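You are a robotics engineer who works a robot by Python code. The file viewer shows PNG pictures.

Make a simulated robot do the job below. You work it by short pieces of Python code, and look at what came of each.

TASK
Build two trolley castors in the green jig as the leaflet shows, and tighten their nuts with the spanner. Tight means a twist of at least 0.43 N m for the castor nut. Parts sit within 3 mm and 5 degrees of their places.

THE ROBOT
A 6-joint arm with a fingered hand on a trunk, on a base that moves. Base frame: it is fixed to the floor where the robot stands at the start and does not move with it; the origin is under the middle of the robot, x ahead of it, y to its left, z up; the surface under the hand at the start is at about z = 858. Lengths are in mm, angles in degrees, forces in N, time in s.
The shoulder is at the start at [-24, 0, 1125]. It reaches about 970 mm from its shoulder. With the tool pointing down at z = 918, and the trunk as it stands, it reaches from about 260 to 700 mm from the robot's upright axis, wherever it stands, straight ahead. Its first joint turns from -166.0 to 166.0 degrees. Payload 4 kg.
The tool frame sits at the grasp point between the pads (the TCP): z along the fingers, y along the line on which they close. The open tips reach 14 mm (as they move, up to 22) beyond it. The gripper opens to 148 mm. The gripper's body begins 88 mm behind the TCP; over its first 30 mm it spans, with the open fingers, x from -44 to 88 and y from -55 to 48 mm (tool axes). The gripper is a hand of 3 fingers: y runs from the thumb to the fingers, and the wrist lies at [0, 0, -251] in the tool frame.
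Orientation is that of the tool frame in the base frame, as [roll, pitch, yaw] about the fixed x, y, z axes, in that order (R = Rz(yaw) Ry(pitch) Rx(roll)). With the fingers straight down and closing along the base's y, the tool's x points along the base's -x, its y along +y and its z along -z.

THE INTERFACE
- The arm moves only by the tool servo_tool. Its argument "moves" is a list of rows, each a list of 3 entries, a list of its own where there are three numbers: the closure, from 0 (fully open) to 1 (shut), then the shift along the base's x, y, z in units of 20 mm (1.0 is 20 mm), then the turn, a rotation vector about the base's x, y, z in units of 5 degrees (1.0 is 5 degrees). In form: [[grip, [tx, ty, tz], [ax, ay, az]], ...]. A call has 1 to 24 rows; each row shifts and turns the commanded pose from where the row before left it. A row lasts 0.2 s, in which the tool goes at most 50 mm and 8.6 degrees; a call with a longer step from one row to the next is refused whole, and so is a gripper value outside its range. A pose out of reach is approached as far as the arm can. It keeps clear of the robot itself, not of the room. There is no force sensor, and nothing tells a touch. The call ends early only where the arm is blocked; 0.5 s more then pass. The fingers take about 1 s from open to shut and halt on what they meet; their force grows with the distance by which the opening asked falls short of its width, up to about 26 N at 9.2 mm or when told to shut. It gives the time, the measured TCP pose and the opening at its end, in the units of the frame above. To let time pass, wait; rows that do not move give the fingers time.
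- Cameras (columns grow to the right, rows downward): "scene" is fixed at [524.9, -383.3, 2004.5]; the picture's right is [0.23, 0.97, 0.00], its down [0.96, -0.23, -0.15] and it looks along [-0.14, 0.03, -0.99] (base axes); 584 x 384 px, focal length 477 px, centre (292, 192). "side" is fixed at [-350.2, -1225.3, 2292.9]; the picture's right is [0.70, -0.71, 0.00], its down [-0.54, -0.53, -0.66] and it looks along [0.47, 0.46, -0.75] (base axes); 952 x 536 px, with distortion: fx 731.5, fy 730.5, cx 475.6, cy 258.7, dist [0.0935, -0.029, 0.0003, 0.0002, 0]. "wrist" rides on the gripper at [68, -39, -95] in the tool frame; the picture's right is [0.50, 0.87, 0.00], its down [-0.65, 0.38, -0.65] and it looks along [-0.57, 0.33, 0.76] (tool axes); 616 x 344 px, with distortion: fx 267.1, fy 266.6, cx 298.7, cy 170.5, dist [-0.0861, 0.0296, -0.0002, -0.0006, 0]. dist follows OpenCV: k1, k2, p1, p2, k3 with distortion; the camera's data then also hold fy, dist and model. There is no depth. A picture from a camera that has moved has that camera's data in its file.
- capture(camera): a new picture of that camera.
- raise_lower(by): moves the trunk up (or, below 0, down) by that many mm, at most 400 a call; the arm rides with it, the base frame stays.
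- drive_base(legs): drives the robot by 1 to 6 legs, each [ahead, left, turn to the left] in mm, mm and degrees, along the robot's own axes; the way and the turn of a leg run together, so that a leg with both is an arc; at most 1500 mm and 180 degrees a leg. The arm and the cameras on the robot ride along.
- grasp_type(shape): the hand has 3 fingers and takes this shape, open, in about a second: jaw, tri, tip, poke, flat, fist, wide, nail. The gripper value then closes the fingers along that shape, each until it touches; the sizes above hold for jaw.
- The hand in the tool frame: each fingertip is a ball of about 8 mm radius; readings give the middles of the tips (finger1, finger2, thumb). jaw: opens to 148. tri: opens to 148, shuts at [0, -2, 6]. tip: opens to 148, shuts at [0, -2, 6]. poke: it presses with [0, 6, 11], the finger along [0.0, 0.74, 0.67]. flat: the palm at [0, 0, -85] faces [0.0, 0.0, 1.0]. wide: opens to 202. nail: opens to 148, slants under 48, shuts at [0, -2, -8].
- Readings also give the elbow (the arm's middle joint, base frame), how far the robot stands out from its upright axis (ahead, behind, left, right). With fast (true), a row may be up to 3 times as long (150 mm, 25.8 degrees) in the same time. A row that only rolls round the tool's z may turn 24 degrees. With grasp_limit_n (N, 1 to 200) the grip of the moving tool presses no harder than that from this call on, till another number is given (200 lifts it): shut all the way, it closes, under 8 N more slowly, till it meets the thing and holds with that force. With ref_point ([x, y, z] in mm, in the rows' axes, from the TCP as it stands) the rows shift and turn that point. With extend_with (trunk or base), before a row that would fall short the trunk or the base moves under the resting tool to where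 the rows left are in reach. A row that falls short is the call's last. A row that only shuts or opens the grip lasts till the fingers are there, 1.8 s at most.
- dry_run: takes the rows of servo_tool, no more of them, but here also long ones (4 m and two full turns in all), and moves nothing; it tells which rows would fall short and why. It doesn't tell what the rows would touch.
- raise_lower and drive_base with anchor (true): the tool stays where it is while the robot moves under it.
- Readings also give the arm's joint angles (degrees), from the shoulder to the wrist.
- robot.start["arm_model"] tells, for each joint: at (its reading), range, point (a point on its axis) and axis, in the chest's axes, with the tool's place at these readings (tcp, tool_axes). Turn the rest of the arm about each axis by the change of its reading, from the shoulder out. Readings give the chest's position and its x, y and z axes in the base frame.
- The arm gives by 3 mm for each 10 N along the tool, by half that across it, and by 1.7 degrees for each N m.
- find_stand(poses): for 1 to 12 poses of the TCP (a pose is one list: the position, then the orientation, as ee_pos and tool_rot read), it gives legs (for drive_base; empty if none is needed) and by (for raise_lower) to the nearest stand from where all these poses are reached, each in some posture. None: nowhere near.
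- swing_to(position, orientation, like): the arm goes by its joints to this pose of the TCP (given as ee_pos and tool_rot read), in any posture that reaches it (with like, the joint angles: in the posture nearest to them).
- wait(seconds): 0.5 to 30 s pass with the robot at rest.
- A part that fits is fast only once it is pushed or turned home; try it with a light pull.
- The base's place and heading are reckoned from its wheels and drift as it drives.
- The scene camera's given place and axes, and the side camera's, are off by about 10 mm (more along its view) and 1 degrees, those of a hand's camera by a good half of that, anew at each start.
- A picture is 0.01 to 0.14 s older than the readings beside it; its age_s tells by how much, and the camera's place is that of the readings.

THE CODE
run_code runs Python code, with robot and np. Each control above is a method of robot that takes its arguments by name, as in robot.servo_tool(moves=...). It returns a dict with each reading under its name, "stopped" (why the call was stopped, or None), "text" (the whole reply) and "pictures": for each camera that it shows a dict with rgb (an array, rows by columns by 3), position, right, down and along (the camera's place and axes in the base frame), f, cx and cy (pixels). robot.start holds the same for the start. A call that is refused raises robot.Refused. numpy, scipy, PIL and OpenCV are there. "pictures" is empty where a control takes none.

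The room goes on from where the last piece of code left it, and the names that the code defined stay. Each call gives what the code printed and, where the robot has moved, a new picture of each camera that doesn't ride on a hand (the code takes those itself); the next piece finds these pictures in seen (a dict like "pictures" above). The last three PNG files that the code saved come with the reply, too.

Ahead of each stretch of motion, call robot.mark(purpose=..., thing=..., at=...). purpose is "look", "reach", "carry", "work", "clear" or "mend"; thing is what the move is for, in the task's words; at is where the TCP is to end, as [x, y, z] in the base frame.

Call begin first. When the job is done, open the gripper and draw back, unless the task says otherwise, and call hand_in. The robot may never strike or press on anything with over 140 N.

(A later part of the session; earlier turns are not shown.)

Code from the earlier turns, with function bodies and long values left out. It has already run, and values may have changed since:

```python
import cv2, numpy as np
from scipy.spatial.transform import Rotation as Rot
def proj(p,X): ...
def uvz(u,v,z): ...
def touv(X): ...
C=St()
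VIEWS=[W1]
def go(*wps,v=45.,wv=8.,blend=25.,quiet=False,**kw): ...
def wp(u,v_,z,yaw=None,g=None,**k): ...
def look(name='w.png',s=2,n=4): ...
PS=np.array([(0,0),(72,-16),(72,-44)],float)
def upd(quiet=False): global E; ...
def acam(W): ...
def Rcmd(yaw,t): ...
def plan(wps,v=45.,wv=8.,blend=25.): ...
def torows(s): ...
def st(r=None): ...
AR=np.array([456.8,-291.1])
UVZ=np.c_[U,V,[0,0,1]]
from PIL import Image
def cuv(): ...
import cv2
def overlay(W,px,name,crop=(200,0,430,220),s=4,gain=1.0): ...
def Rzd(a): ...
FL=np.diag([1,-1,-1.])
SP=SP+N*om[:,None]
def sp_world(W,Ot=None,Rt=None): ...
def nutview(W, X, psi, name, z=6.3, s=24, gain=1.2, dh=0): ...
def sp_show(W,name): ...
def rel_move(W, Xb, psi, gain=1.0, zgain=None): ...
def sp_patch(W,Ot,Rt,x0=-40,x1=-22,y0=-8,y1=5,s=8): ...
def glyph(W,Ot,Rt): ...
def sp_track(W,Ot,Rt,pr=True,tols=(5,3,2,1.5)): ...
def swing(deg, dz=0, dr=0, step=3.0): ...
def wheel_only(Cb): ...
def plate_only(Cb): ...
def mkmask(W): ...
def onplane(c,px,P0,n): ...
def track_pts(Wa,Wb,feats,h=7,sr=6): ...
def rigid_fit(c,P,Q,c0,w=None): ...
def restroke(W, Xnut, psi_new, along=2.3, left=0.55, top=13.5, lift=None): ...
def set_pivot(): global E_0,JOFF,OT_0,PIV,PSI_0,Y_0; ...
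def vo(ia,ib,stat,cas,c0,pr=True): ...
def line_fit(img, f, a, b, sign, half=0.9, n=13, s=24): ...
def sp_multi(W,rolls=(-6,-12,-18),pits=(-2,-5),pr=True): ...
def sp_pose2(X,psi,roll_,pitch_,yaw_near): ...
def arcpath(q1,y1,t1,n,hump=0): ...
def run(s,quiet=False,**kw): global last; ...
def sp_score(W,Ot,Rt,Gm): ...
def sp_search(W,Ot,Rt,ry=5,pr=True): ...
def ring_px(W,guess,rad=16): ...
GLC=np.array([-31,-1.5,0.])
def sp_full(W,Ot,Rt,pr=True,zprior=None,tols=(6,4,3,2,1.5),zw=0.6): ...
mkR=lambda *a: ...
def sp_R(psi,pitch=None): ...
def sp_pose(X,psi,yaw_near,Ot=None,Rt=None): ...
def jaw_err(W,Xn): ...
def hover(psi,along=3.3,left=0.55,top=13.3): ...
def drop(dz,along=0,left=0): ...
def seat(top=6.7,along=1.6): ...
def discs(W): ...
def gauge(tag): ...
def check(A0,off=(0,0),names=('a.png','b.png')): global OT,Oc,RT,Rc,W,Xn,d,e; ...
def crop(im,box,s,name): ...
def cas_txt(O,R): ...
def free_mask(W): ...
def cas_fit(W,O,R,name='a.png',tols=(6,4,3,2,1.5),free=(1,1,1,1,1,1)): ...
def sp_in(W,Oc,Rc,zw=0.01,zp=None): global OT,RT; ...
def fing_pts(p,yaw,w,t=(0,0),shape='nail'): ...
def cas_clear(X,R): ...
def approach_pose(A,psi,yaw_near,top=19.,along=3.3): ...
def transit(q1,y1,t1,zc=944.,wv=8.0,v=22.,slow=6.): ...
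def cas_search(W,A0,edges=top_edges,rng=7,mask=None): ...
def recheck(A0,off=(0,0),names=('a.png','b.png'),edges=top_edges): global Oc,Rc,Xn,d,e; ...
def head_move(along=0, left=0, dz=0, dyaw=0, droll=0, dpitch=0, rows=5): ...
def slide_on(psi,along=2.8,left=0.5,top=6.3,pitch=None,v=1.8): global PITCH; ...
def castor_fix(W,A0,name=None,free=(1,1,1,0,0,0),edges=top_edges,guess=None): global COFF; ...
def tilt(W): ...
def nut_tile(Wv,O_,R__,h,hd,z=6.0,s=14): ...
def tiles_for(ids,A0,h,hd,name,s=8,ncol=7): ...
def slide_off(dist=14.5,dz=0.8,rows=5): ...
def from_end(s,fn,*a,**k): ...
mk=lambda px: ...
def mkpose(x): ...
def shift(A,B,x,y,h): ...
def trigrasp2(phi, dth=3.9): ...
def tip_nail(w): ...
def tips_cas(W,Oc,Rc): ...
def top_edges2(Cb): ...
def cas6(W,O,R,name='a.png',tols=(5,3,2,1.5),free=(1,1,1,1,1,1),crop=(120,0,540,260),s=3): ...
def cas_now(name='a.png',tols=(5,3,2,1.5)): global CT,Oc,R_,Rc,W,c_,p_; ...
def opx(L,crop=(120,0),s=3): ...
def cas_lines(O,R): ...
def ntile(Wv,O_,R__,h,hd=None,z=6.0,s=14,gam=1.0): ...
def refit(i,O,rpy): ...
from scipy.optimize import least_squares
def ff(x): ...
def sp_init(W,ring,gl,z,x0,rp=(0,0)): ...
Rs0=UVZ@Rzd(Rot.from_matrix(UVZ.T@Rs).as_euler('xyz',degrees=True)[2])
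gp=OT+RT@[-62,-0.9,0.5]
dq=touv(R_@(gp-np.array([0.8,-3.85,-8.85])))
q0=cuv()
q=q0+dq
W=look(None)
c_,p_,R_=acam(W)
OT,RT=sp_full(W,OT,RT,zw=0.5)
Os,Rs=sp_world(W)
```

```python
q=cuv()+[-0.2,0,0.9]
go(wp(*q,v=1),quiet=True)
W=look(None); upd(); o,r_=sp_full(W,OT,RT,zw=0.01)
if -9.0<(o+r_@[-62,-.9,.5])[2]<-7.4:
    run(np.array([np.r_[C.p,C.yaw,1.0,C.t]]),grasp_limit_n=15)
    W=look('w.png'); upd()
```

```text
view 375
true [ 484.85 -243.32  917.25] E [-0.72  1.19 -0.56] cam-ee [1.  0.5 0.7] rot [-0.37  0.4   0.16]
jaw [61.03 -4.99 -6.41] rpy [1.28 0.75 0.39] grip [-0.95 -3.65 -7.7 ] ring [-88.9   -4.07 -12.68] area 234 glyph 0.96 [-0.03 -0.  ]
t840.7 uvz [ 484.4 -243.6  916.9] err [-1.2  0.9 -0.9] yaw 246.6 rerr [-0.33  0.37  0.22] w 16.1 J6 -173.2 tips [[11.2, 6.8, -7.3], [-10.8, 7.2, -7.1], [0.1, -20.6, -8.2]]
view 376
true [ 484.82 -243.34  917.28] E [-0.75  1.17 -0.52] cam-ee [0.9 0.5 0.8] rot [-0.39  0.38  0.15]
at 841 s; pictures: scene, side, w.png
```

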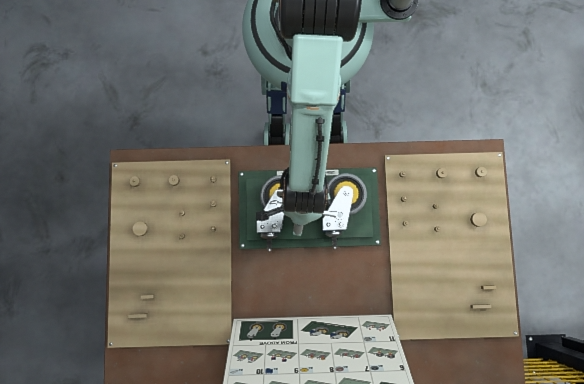

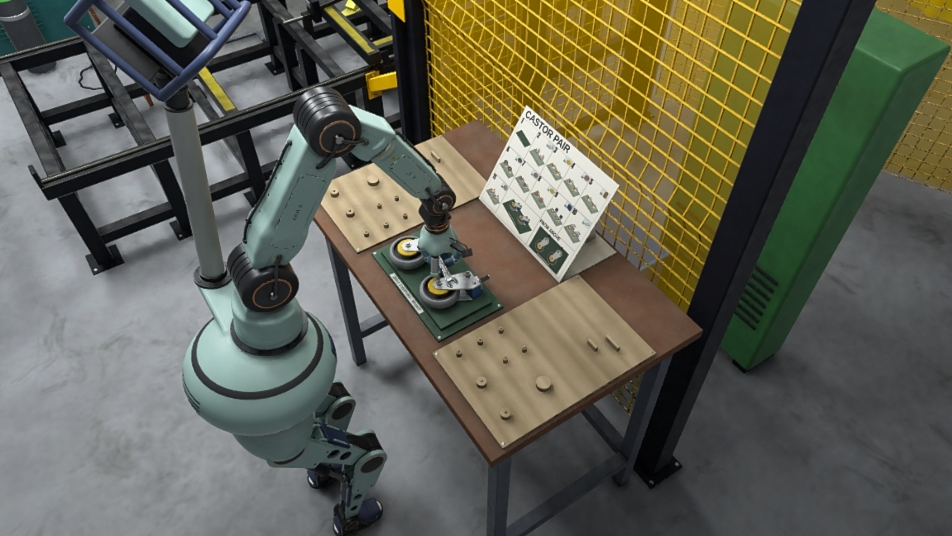

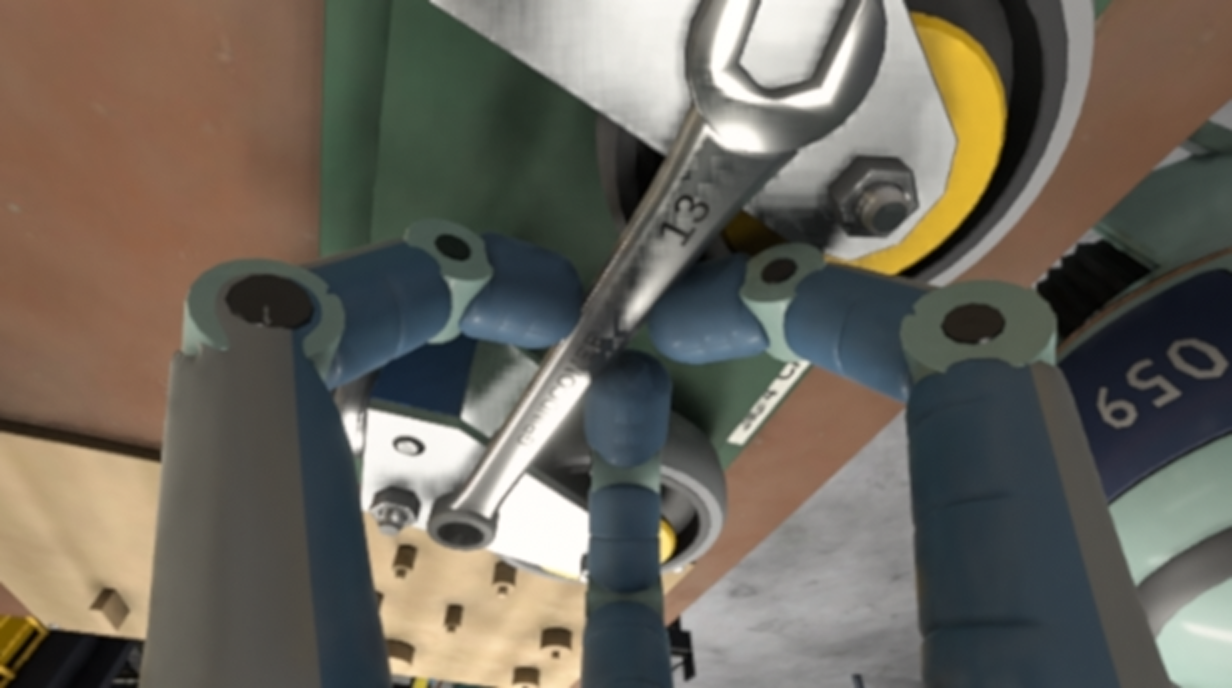

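```python
COFF=np.array([1.,1.,0.]); ims=[]
for i in (371,373,374,376):
    Wv=VIEWS[i]; OT_keep=(OT.copy(),RT.copy())
    O2,R2=castor_fix(Wv,AR,'a.png')
    ims.append([ntile(Wv,O2,R2,PS[0],hd=None,s=12),ntile(Wv,O2,R2,PS[0],hd=17.6,s=12)])
Image.fromarray(np.vstack([np.hstack([m[k] for m in ims]) for k in (0,1)])).save('b.png')
```

```text
res 0.3 45 / 203 castor off [-0.07  0.57 -0.18]
res 0.29 42 / 201 castor off [ 0.14 -0.14  0.17]
res 0.18 57 / 201 castor off [-0.31  0.59  0.08]
res 0.26 44 / 201 castor off [-0.39  0.83 -0.35]
at 841 s; pictures: a.png, b.png
```

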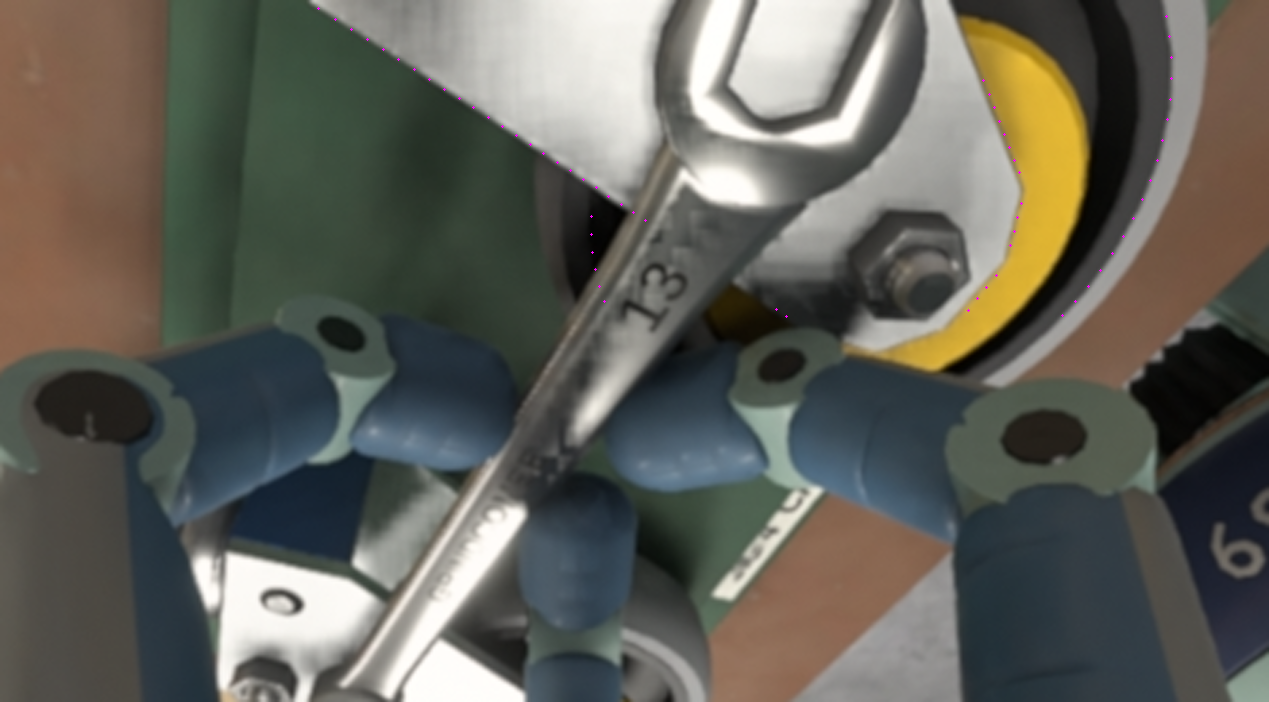

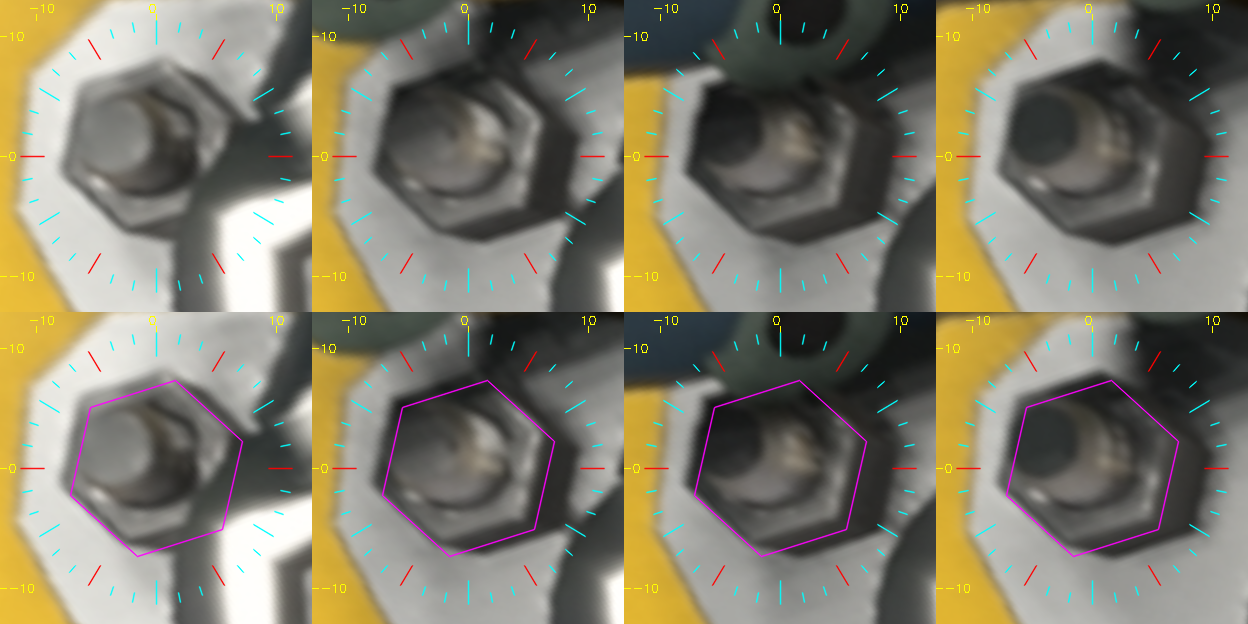

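```python
q0=cuv(); OT,RT=sp_search(W,OT,RT,pr=False); OT,RT=sp_full(W,OT,RT,zw=0.5)
robot.mark(purpose="carry",thing="spanner",at=list(uvz(489,-220,922)))
go(wp(q0[0],q0[1],q0[2]+6,v=2.5,b=0),wp(q0[0],q0[1]+2,q0[2]+19,v=5,b=6),wp(q0[0]+3,q0[1]+19,q0[2]+20,C.yaw-15,v=7),wv=5)
W=look('w.png'); upd(); c_,p_,R_=acam(W)
OT,RT=sp_search(W,OT,RT); OT,RT=sp_full(W,OT,RT,zw=0.5); sp_show(W,'b.png')
```

```text
jaw [ 61.14 -10.47  -6.6 ] rpy [1.21 0.63 2.12] grip [-0.77 -7.26 -7.77] ring [-88.7   -5.03 -12.56] area 238 glyph 0.94 [-0.01 -0.01]
t842.7 uvz [ 485.8 -224.5  938.8] err [-2.8  1.   1. ] yaw 231.6 rerr [-0.27  0.36  0.22] w 7.6 J6 -155.1 tips [[9.0, 3.1, -10.8], [-2.8, 2.5, -9.8], [0.7, -19.2, -5.9]]
view 377
true [ 486.68 -223.87  938.75] E [-1.9   1.64  0.94] cam-ee [ 1.8  1.2 -0.1] rot [-0.24  0.31  0.34]
jaw [ 60.78 -11.81  -7.67] rpy [-5.04 -0.45  6.62] grip [-0.71 -3.82 -7.77] ring [-88.32   4.91 -10.77] glyph (array([-2.22696071,  0.06728454]), np.float32(0.33236748))
jaw [ 61.5  -12.06  -8.91] rpy [ 0.09 -1.47  8.48] grip [ 0.31 -2.03 -7.81] ring [-86.95   9.88  -9.35] area 350 glyph 0.33 [-2.5   0.87]
at 843 s; pictures: scene, side, w.png, b.png
```

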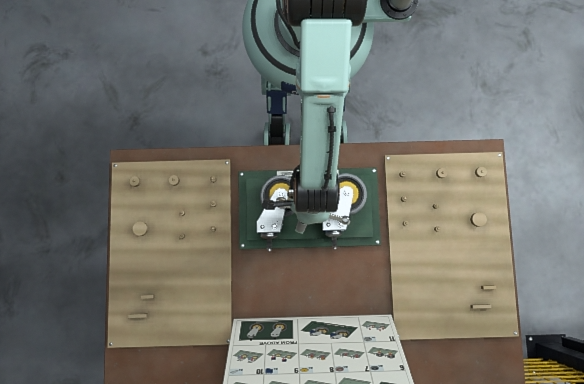

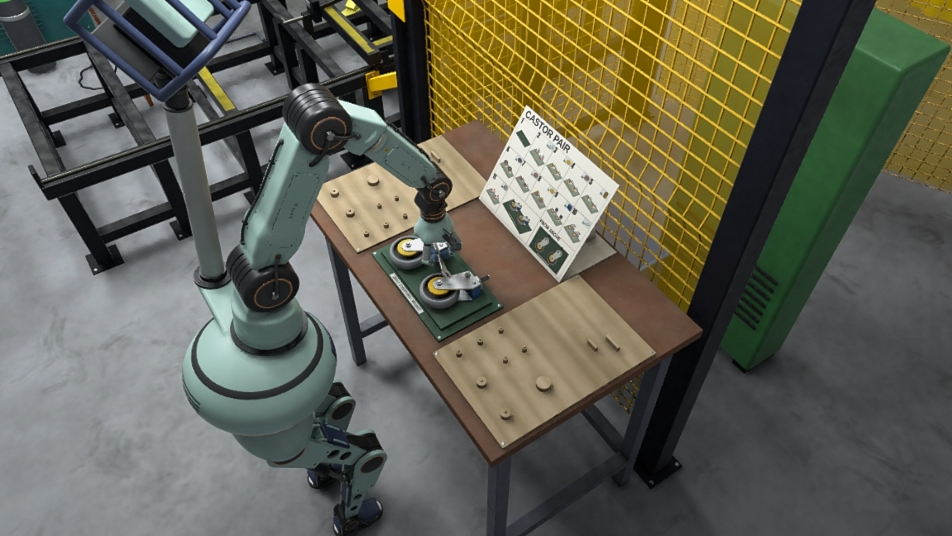

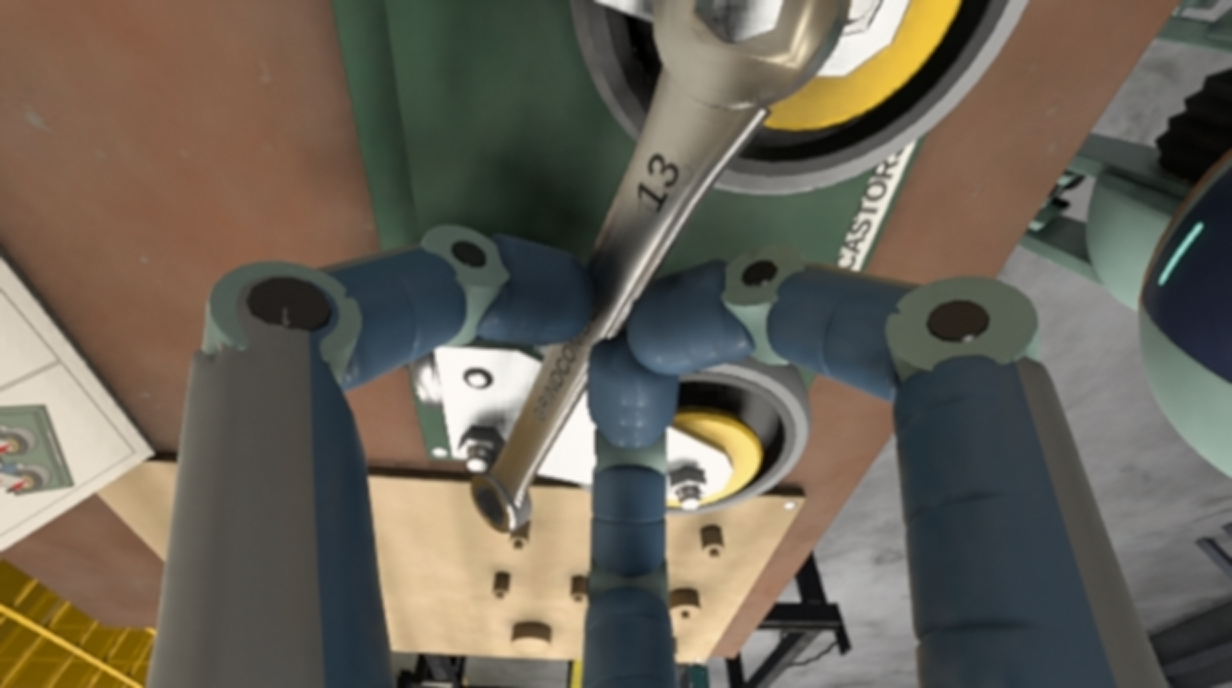

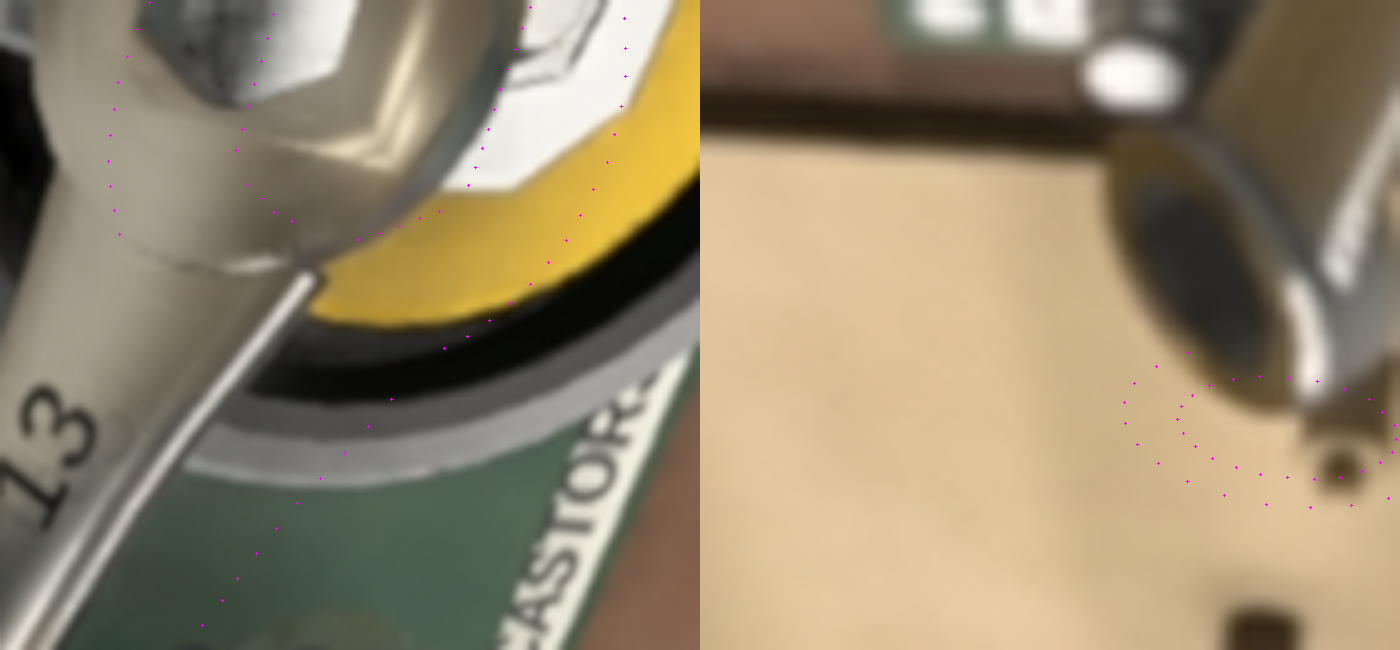

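```python
def ff(x):
    R=FL@Rot.from_euler('xyz',x[3:],degrees=True).as_matrix(); O=p_+R_@x[:3]; Rw=R_@R
    g=x[:3]+R@[-62,-0.9,-1.5]
    return np.r_[proj(c_,O+Rw@[-150,0.2,4.3])-[245.7,251],proj(c_,O+Rw@GLC)-[329,91],(g[2]+6.5)*1,(g[1]+8)*1,(g[0]+1)*.3,(abs(x[3])-45)*.1]
best=[]
for r0 in (-45,45):
    r=least_squares(ff,[61,-14,-5,r0,0,5]); print(r.x.round(1),r.fun.round(1)); best.append(r.x)
def inh(x): return x[:3],FL@Rot.from_euler('xyz',x[3:],degrees=True).as_matrix()
overlay(W,[proj(c_,p_+R_@inh(x)[0]+SP@(R_@inh(x)[1]).T) for x in best],'b.png',(170,0,470,290),3)
for x in best:
    Os,Rs=sp_world(W,*inh(x)); P=np.array([touv(v) for v in Os+SP@Rs.T]); print(touv(Os).round(1),Rot.from_matrix(UVZ.T@Rs).as_euler('xyz',degrees=True).round(1),'ring',touv(Os+Rs@[-150,0,0]).round(1),P[:,2].min())
```

```text
[ 64.3 -23.4 -10.3 -52.8  -4.1  11.1] [ 0.2  0.2  0.3  0.4  0.8 -1.7  1.5  0.8]
[ 64.1 -21.8 -12.2  33.2  -5.3   8.5] [ 0.7  0.5  0.9  0.9  1.8 -4.7  1.2 -1.2]
[ 479.1 -291.9  949.4] [ -53.1   -4.4 -105.2] ring [ 518.3 -147.5  937.9] 931.9514795672508
[ 477.8 -290.9  951.3] [  32.9   -5.7 -107.8] ring [ 523.5 -148.8  936.5] 934.3896195331217
at 843 s; pictures: b.png
```

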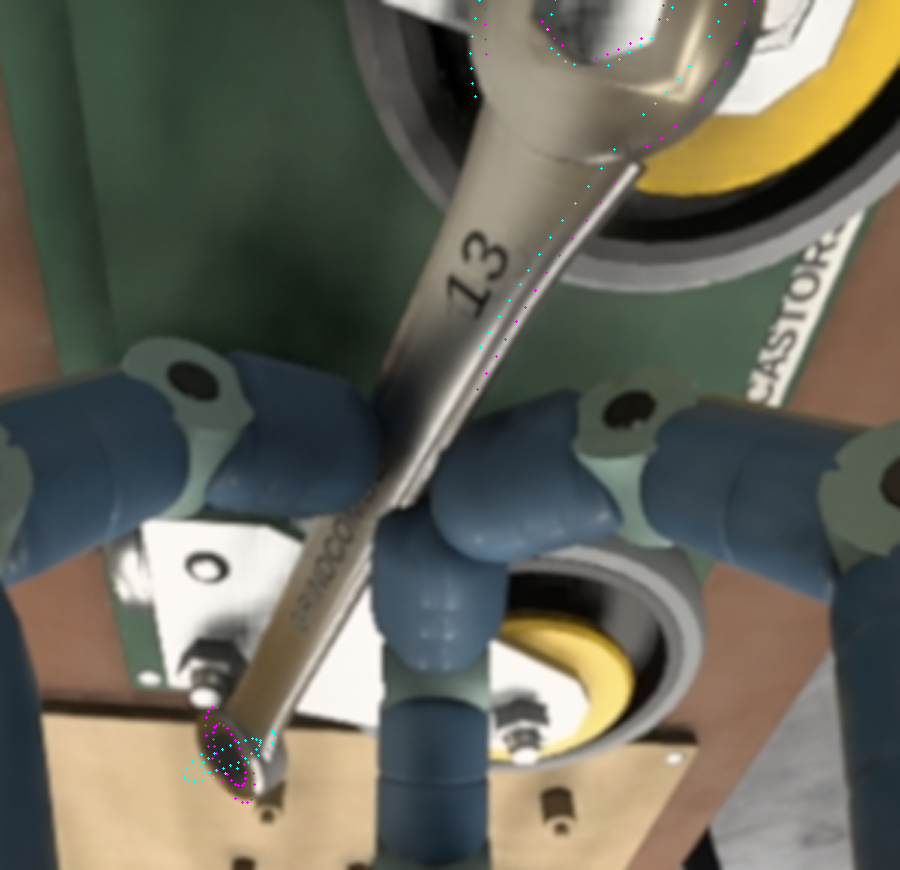

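```python
OT,RT=inh(best[0]); Os,Rs=sp_world(W); g0=touv(Os+Rs@[-62,-.9,-1.5]); gt=OT+RT@[-62,-.9,-1.5]
yw=C.yaw+7.5; Rh=Rcmd(yw,C.t).as_matrix()
q=np.array([493.5,-239.8,0])-touv(Rh@gt)-[-1.3,1.5,0]; q[2]=923.5; print(g0,q)
robot.mark(purpose="mend",thing="spanner",at=list(uvz(*q)))
go(wp(q[0],q[1],937,yw,v=4,b=2),wp(*q,v=3),wv=3)
W=look('w.png'); upd(); c_,p_,R_=acam(W)
```

```text
[ 493.6529159  -231.74855287  944.44220312] [ 486.92324267 -234.32148884  923.5       ]
t844.5 uvz [ 484.5 -233.1  926.9] err [-2.4  1.2  3.4] yaw 239.1 rerr [-0.51 -0.25  0.13] w 9.0 J6 -163.4 tips [[9.6, 4.1, -11.3], [-3.2, 3.9, -9.8], [0.3, -18.2, -7.6]]
view 378
true [ 485.26 -232.37  926.78] E [-1.66  1.95  3.28] cam-ee [ 1.5  1.5 -0.2] rot [-0.6  -0.16  0.13]
at 844 s; pictures: scene, side, w.png
```

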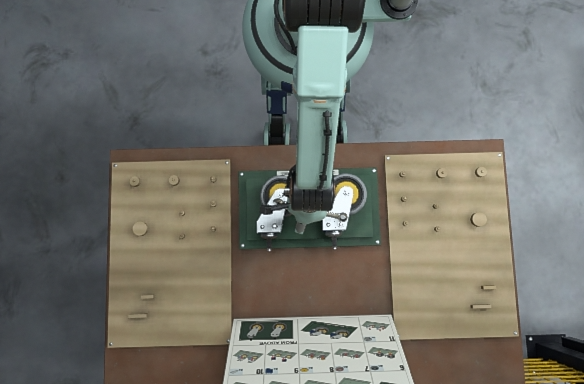

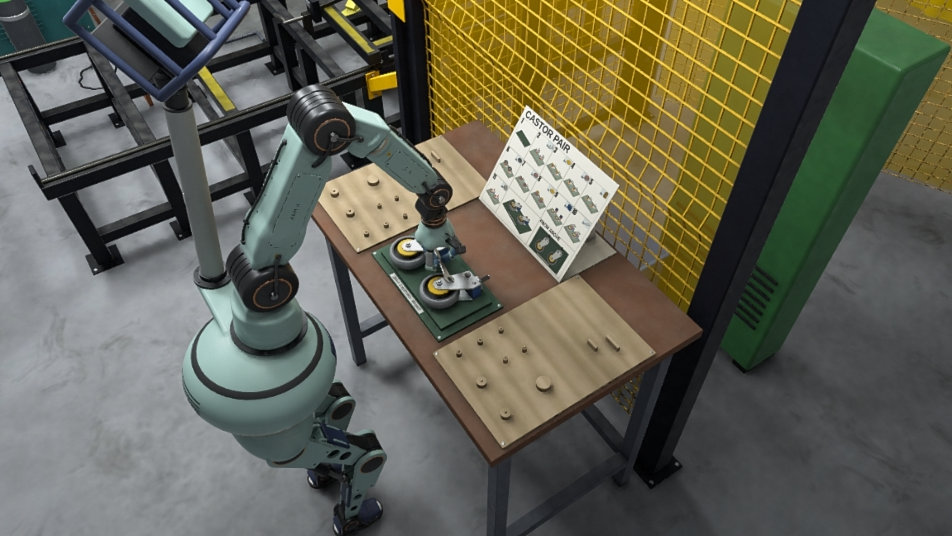

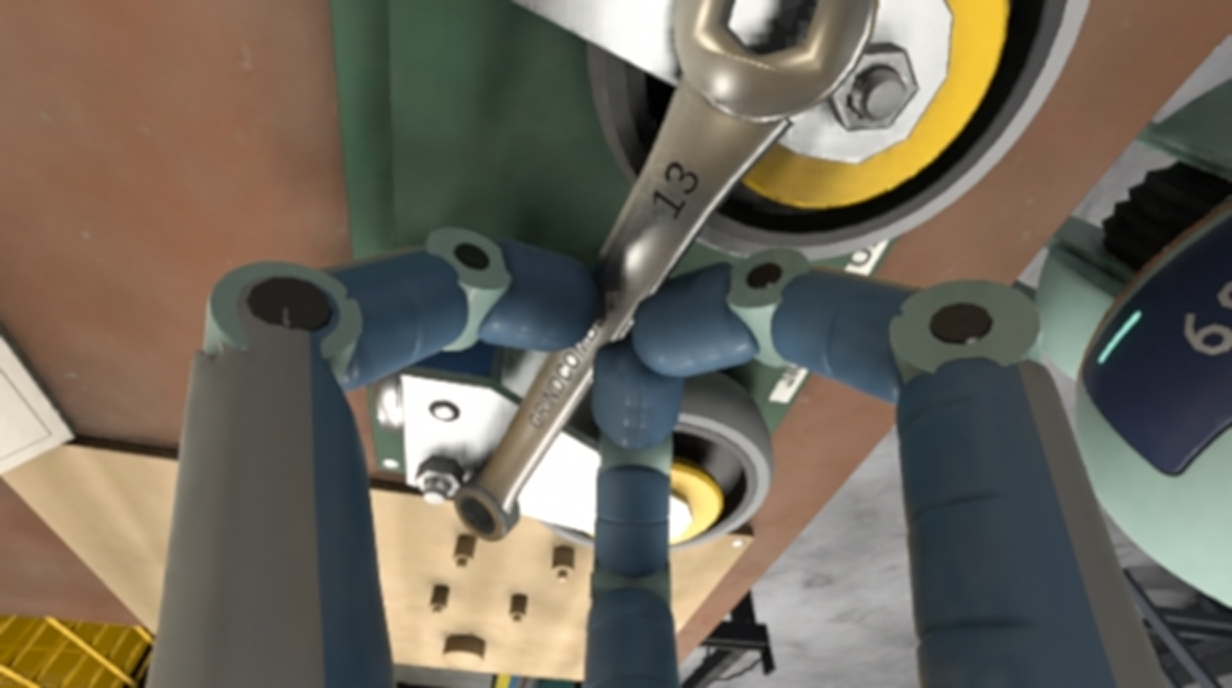

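```python
q=cuv()
go(dict(g=0.92),dict(g=0.88),quiet=True)
go(dict(g=0.83),dict(g=0.77),quiet=True)
last=robot.wait(seconds=0.5); st()
W=look('w.png'); upd(); c_,p_,R_=acam(W)
```

```text
t847.3 uvz [ 486.3 -233.3  922.7] err [-0.6  1.1 -0.8] yaw 239.1 rerr [-0.51  0.07  0.03] w 33.2 J6 -163.1 tips [[22.3, 12.8, -8.1], [-22.7, 12.3, -6.7], [0.1, -25.5, -7.6]]
view 379
true [ 486.1  -232.74  922.68] E [-0.82  1.59 -0.82] cam-ee [-0.4  1.  -0. ] rot [-0.52  0.17  0.05]
at 847 s; pictures: scene, side, w.png
```

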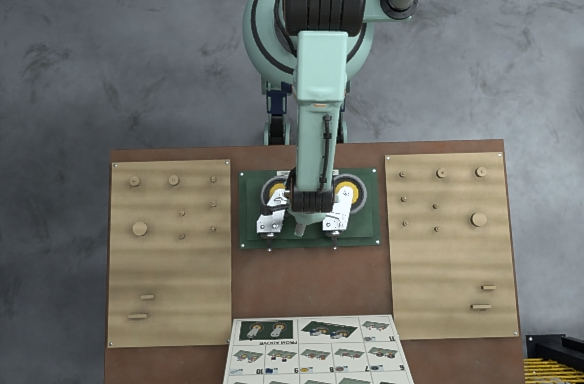

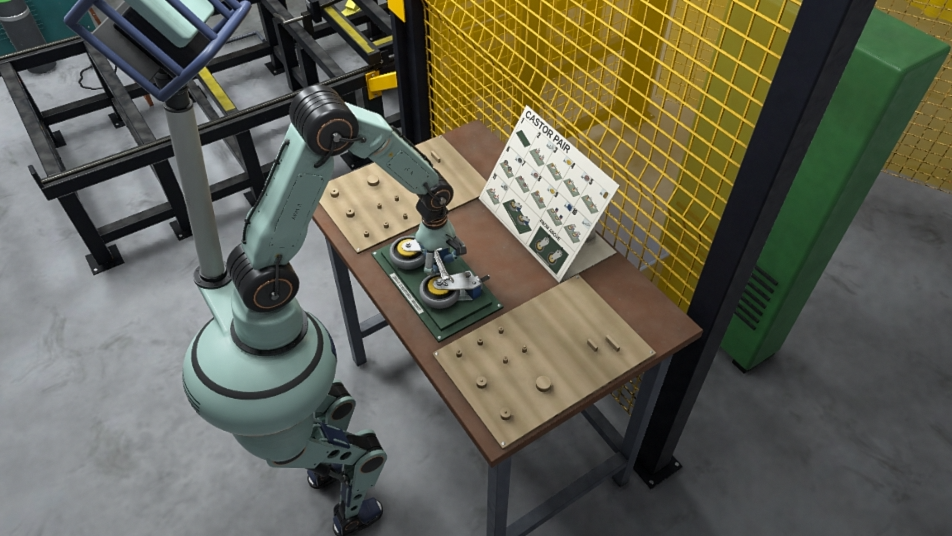

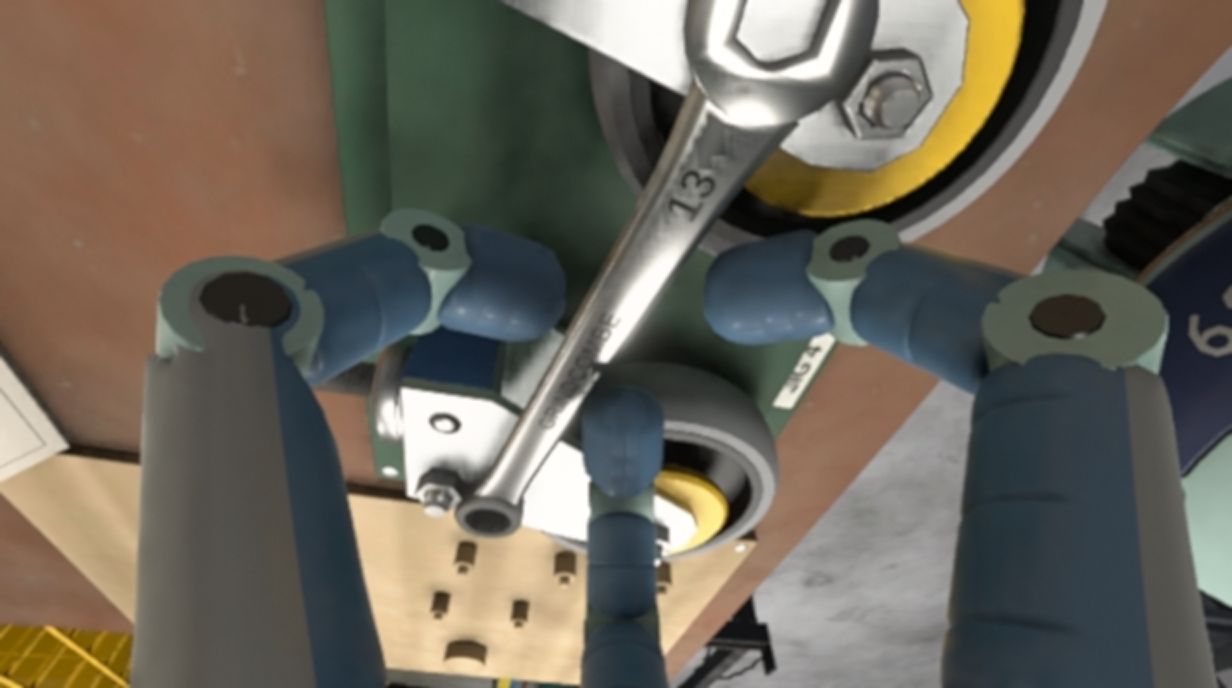

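```python
ids=[301,302,303,304,305,321,322,323,326,327,328,329,375,376,377]
ims=[]
for i in ids:
    Wv=VIEWS[i]; print(i,'t%.1f'%Wv['r']['time'],touv(Wv['r']['ee_pos']).round(1),Wv['r']['width'],Wv['r']['fingertips'])
    try:
        o,r_=sp_search(Wv,np.array([61.,-7,-8]),FL,pr=False); o,r_=sp_full(Wv,o,r_,zw=0.1)
    except Exception as ex: print(ex)
    im=Wv['rgb'][0:290,200:450].copy(); cv2.putText(im,str(i),(5,20),0,.6,(255,255,0)); ims.append(cv2.resize(im,None,fx=1.2,fy=1.2))
Image.fromarray(np.vstack([np.hstack(ims[k:k+5]) for k in range(0,15,5)])).save('a.png')
```

```text
301 t710.9 [ 487.3 -229.5  916.9] 31.5 [[21.5, 11.7, -7.7], [-20.4, 11.8, -8.2], [0.3, -23.6, -7.9]]
jaw [61.39 -3.81 -6.83] rpy [-0.26  0.95 -0.53] grip [-0.6  -3.49 -8.36] ring [-88.51  -5.42 -13.62] area 204 glyph 0.90 [-0.03 -0.02]
302 t712.0 [ 487.7 -229.5  917.1] 17.9 [[10.8, 7.1, -6.8], [-15.9, 9.2, -8.1], [0.1, -21.1, -8.2]]
jaw [61.13 -8.46 -6.52] rpy [-0.06  0.95  1.33] grip [-0.81 -6.13 -8.04] ring [-88.74  -5.2  -13.29] area 203 glyph 0.91 [-0.01 -0.02]
303 t713.1 [ 487.6 -229.6  916.9] 12.8 [[2.6, 6.2, -10.9], [-10.4, 5.6, -11.7], [-0.2, -17.8, -8.2]]
jaw [60.02 -4.96 -8.74] rpy [-6.14  0.59 -1.92] grip [-1.96 -6.19 -9.97] ring [-89.82 -10.63 -14.54] area 212 glyph 0.90 [-0.02  0.03]
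304 t713.9 [ 490.1 -230.2  921.8] 12.3 [[2.6, 6.2, -10.9], [-9.6, 6.3, -11.4], [-0.2, -17.8, -8.2]]
jaw [ 59.83  -5.14 -11.93] rpy [-6.47 -2.75 -1.78] grip [-2.12 -6.22 -9.55] ring [-90.11 -10.47  -8.98] area 190 glyph 0.91 [-0.03  0.03]
305 t714.7 [ 490.  -229.2  927. ] 11.5 [[2.8, 6.0, -10.1], [-9.6, 6.3, -11.4], [-0.2, -17.8, -8.2]]
jaw [ 59.78  -4.92 -11.51] rpy [-5.81 -2.63 -1.98] grip [-2.18 -6.22 -9.25] ring [-90.15 -10.73  -8.88] area 192 glyph 0.92 [-0.02  0.04]
321 t737.6 [ 484.6 -229.   921.9] 7.9 [[3.8, 6.2, -6.7], [-8.7, 3.6, -10.1], [-0.4, -16.9, -7.1]]
jaw [61.18 -4.39  3.38] rpy [-11.49   9.02  -0.92] grip [ 0.05 -4.59 -7.  ] ring [-86.27  -7.82 -24.26] area 156 glyph 0.79 [0.02 0.07]
322 t740.2 [ 485.7 -226.2  914.5] 30.8 [[22.4, 13.2, -6.5], [-20.2, 10.7, -8.7], [0.2, -24.3, -8.2]]
jaw [ 63.46 -10.26  -8.54] rpy [0.43 0.86 3.51] grip [ 1.65 -5.56 -9.97] ring [-86.19  -1.24 -15.1 ] area 204 glyph 0.89 [-0.02 -0.06]
323 t742.7 [ 487.7 -222.9  913.8] 8.1 [[5.2, 1.8, -11.9], [-6.8, 3.4, -12.6], [0.7, -9.2, -10.8]]
jaw [60.75  2.65 -1.1 ] rpy [-23.99   5.72  -1.56] grip [-0.85  1.59 -8.1 ] ring [-88.01  -3.34 -19.88] area 192 glyph 0.20 [ 1.56 -1.09]
326 t748.6 [ 485.5 -232.7  916.4] 29.3 [[21.0, 13.3, -7.2], [-19.8, 11.0, -7.4], [-0.4, -22.5, -8.6]]
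jaw [61.51 -4.36 -6.86] rpy [ 0.4   1.   -0.17] grip [-0.48 -3.64 -8.43] ring [-88.39  -4.97 -13.77] area 198 glyph 0.91 [-0.04  0.02]
327 t750.7 [ 485.6 -232.7  916.2] 12.8 [[3.1, 5.6, -11.1], [-8.7, 4.6, -11.1], [-0.1, -18.4, -7.8]]
jaw [60.1  -5.73 -7.94] rpy [-6.46  1.02 -1.38] grip [-1.88 -6.38 -9.64] ring [-89.74 -10.01 -14.86] area 219 glyph 0.86 [-0.03  0.07]
328 t757.6 [459.9 -76.  934.6] 12.0 [[3.9, 4.5, -9.8], [-8.9, 4.7, -11.6], [-0.1, -18.4, -7.8]]
jaw [ 60.62  -8.09 -13.04] rpy [-3.86 -3.17  0.06] grip [ -1.31  -7.16 -10.17] ring [-89.39  -8.41  -9.  ] area 183 glyph 0.92 [ 0.03 -0.03]
329 t757.6 [459.9 -76.  934.6] 12.0 [[3.9, 4.5, -9.8], [-8.9, 4.7, -11.6], [-0.1, -18.4, -7.8]]
jaw [ 60.59  -8.04 -12.95] rpy [-3.81 -3.15  0.05] grip [ -1.35  -7.13 -10.11] ring [-89.42  -8.4   -8.98] area 184 glyph 0.92 [ 0.02 -0.02]
375 t839.6 [ 484.4 -243.6  916.9] 30.0 [[19.8, 11.3, -8.0], [-20.8, 11.5, -7.9], [-0.4, -22.8, -8.3]]
jaw [61.02 -4.98 -6.4 ] rpy [1.27 0.76 0.39] grip [-0.96 -3.65 -7.7 ] ring [-88.9   -4.07 -12.68] area 234 glyph 0.96 [-0.03 -0.  ]
376 t840.7 [ 484.4 -243.6  916.9] 16.1 [[11.2, 6.8, -7.3], [-10.8, 7.2, -7.1], [0.1, -20.6, -8.2]]
jaw [ 61.12 -10.42  -6.5 ] rpy [1.18 0.67 2.11] grip [-0.8  -7.24 -7.7 ] ring [-88.73  -5.02 -12.55] area 238 glyph 0.94 [-0. -0.]
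377 t842.7 [ 485.8 -224.5  938.8] 7.6 [[9.0, 3.1, -10.8], [-2.8, 2.5, -9.8], [0.7, -19.2, -5.9]]
jaw [ 60.16  -8.11 -18.94] rpy [ 14.37 -11.46  12.88] grip [ 1.1   6.41 -6.88] ring [-83.77  25.69   6.73] area 946 glyph 0.15 [-0.77  1.61]
at 847 s; pictures: a.png
```

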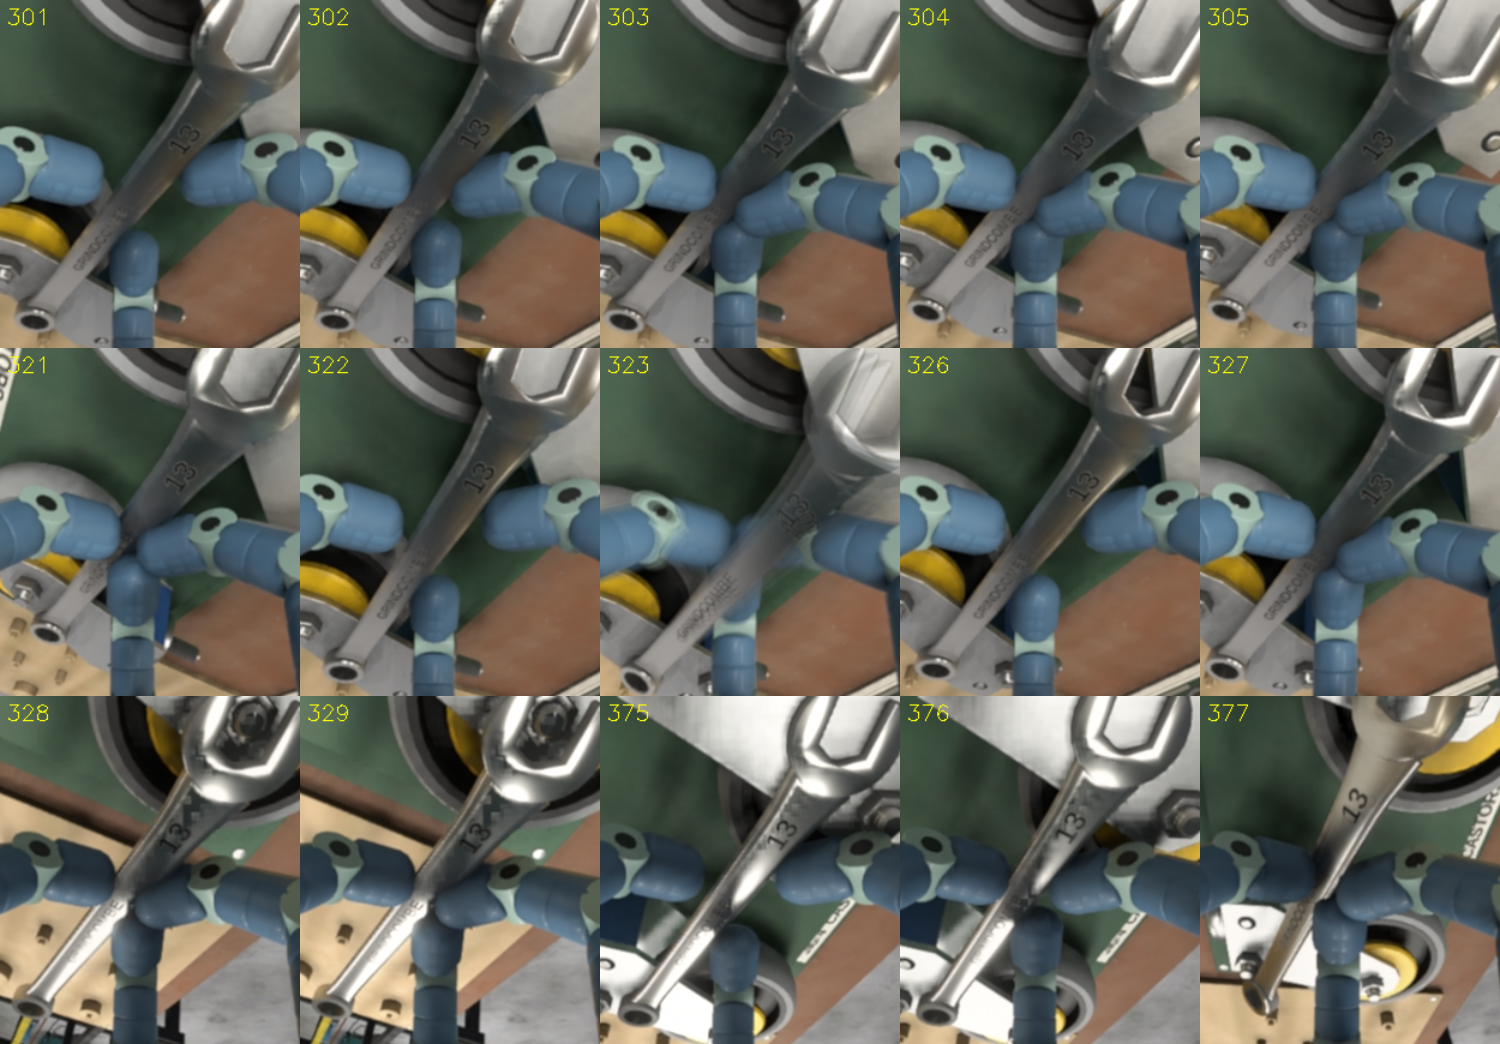

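```python
OT,RT=sp_init(W,np.array([244.7,259]),np.array([346,96.5]),924.3,[483,-300,260])
OT,RT=sp_full(W,OT,RT,zw=0.3)
Os,Rs=sp_world(W); es=Rot.from_matrix(UVZ.T@Rs).as_euler('xyz',degrees=True); print(touv(Os).round(2),es.round(2),'ring',touv(Os+Rs@[-150,0,4.3]).round(1))
overlay(W,[proj(c_,Os+SP@Rs.T)],'b.png',(170,0,470,290),3)
tw=Rot.from_matrix(FL@RT).as_euler('xyz',degrees=True)[2]
yw=C.yaw+tw+0.4
Rn=Rot.from_rotvec([0,0,yw-C.yaw],degrees=True).as_matrix()@R_
dq=touv(Os+Rs@[-62,-0.9,0.5]-Rn@np.array([-0.3,-3.6,-8.2])-p_); print(yw,dq)
q=cuv()+dq
print(robot.dry_run(moves=torows(plan([wp(*q,yw)],2,2)))['text'])
```

```text
[ 476.42 -296.61  256.57  923.8 ] [-0.03  0.11  0.02 -0.03 -0.25]
jaw [ 63.74 -12.04  -1.41] rpy [0.64 0.62 5.49] grip [ 2.12 -5.21 -2.57] ring [-85.53   2.16  -7.34] area 214 glyph 0.92 [-0.   -0.02]
[ 476.6  -296.88  924.7 ] [ 5.9000e-01  7.0000e-02 -1.0364e+02] ring [ 511.9 -151.1  929.2]
244.96711875840012 [ 0.64362634 -3.22655392 -5.60269511]
every row is in reach
fingertips at the last pose, as now bent (base frame): [[407.0, -345.0, 926.0], [426.0, -305.0, 925.0], [451.0, -341.0, 926.0]]
at 847 s; pictures: scene, side, b.png
```

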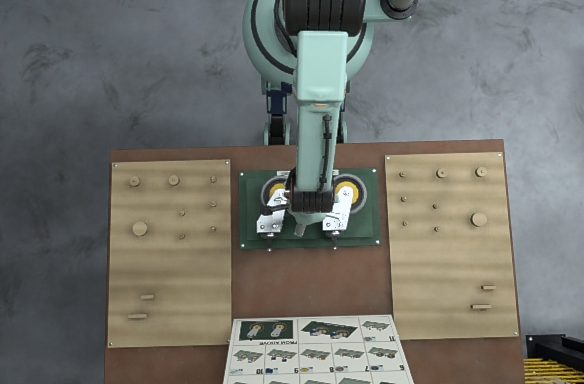

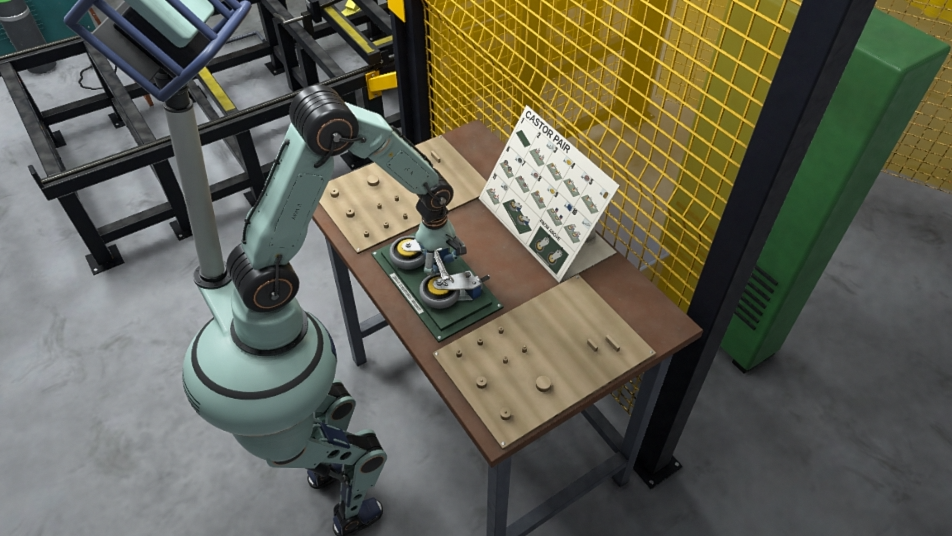

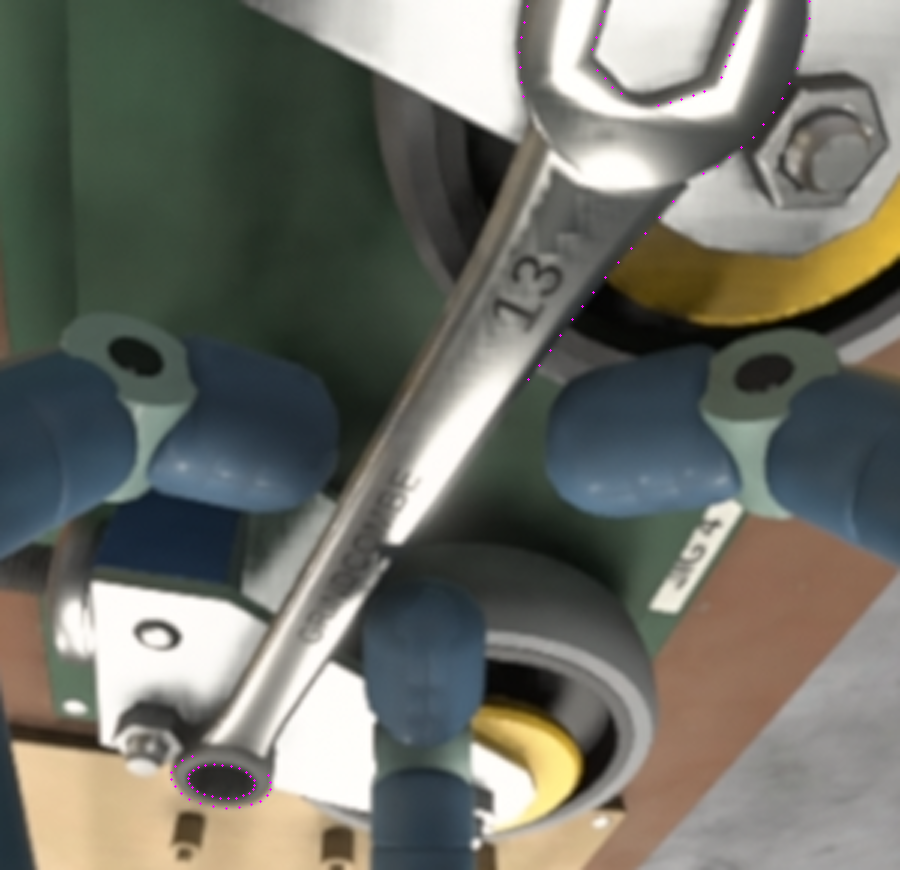

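```python
yw=C.yaw+tw+3.0
Rn=Rot.from_rotvec([0,0,yw-C.yaw],degrees=True).as_matrix()@R_
dq=touv(Os+Rs@[-62,-0.9,0.5]-Rn@np.array([-0.3,-4.9,-8.0])-p_); print(yw,dq)
q0=cuv(); q=q0+dq
robot.mark(purpose="mend",thing="spanner",at=list(uvz(*q)))
go(wp(q[0],q[1],q0[2]-1.5,yw,g=0.79,v=2,b=1),wp(*q,v=1.5),wv=3)
W=look(None); upd(); c_,p_,R_=acam(W)
OT,RT=R_.T@(Os-p_),R_.T@Rs
OT,RT=sp_search(W,OT,RT,pr=False); OT,RT=sp_full(W,OT,RT,zw=0.01)
overlay(W,[proj(c_,sp_world(W)[0]+SP@sp_world(W)[1].T)],'b.png',(170,0,470,290),3)
```

```text
247.5671187584001 [-0.65069253 -3.14800901 -5.40292737]
t848.9 uvz [ 485.5 -236.9  917. ] err [-0.8  0.6 -1.1] yaw 247.6 rerr [-0.49  0.09  0.13] w 32.9 J6 -172.3 tips [[20.9, 12.4, -8.5], [-21.4, 12.2, -7.7], [0.3, -24.6, -8.4]]
view 380
true [ 485.71 -236.56  916.72] E [-0.56  0.91 -1.38] cam-ee [ 0.4  0.7 -0.6] rot [-0.67  0.19  0.13]
jaw [61.48 -2.3  -6.36] rpy [ 0.81  0.9  -3.43] grip [-0.45 -5.1  -7.82] ring [-88.16 -11.41 -13.01] area 240 glyph 0.95 [-0.04  0.  ]
at 849 s; pictures: scene, side, b.png
```

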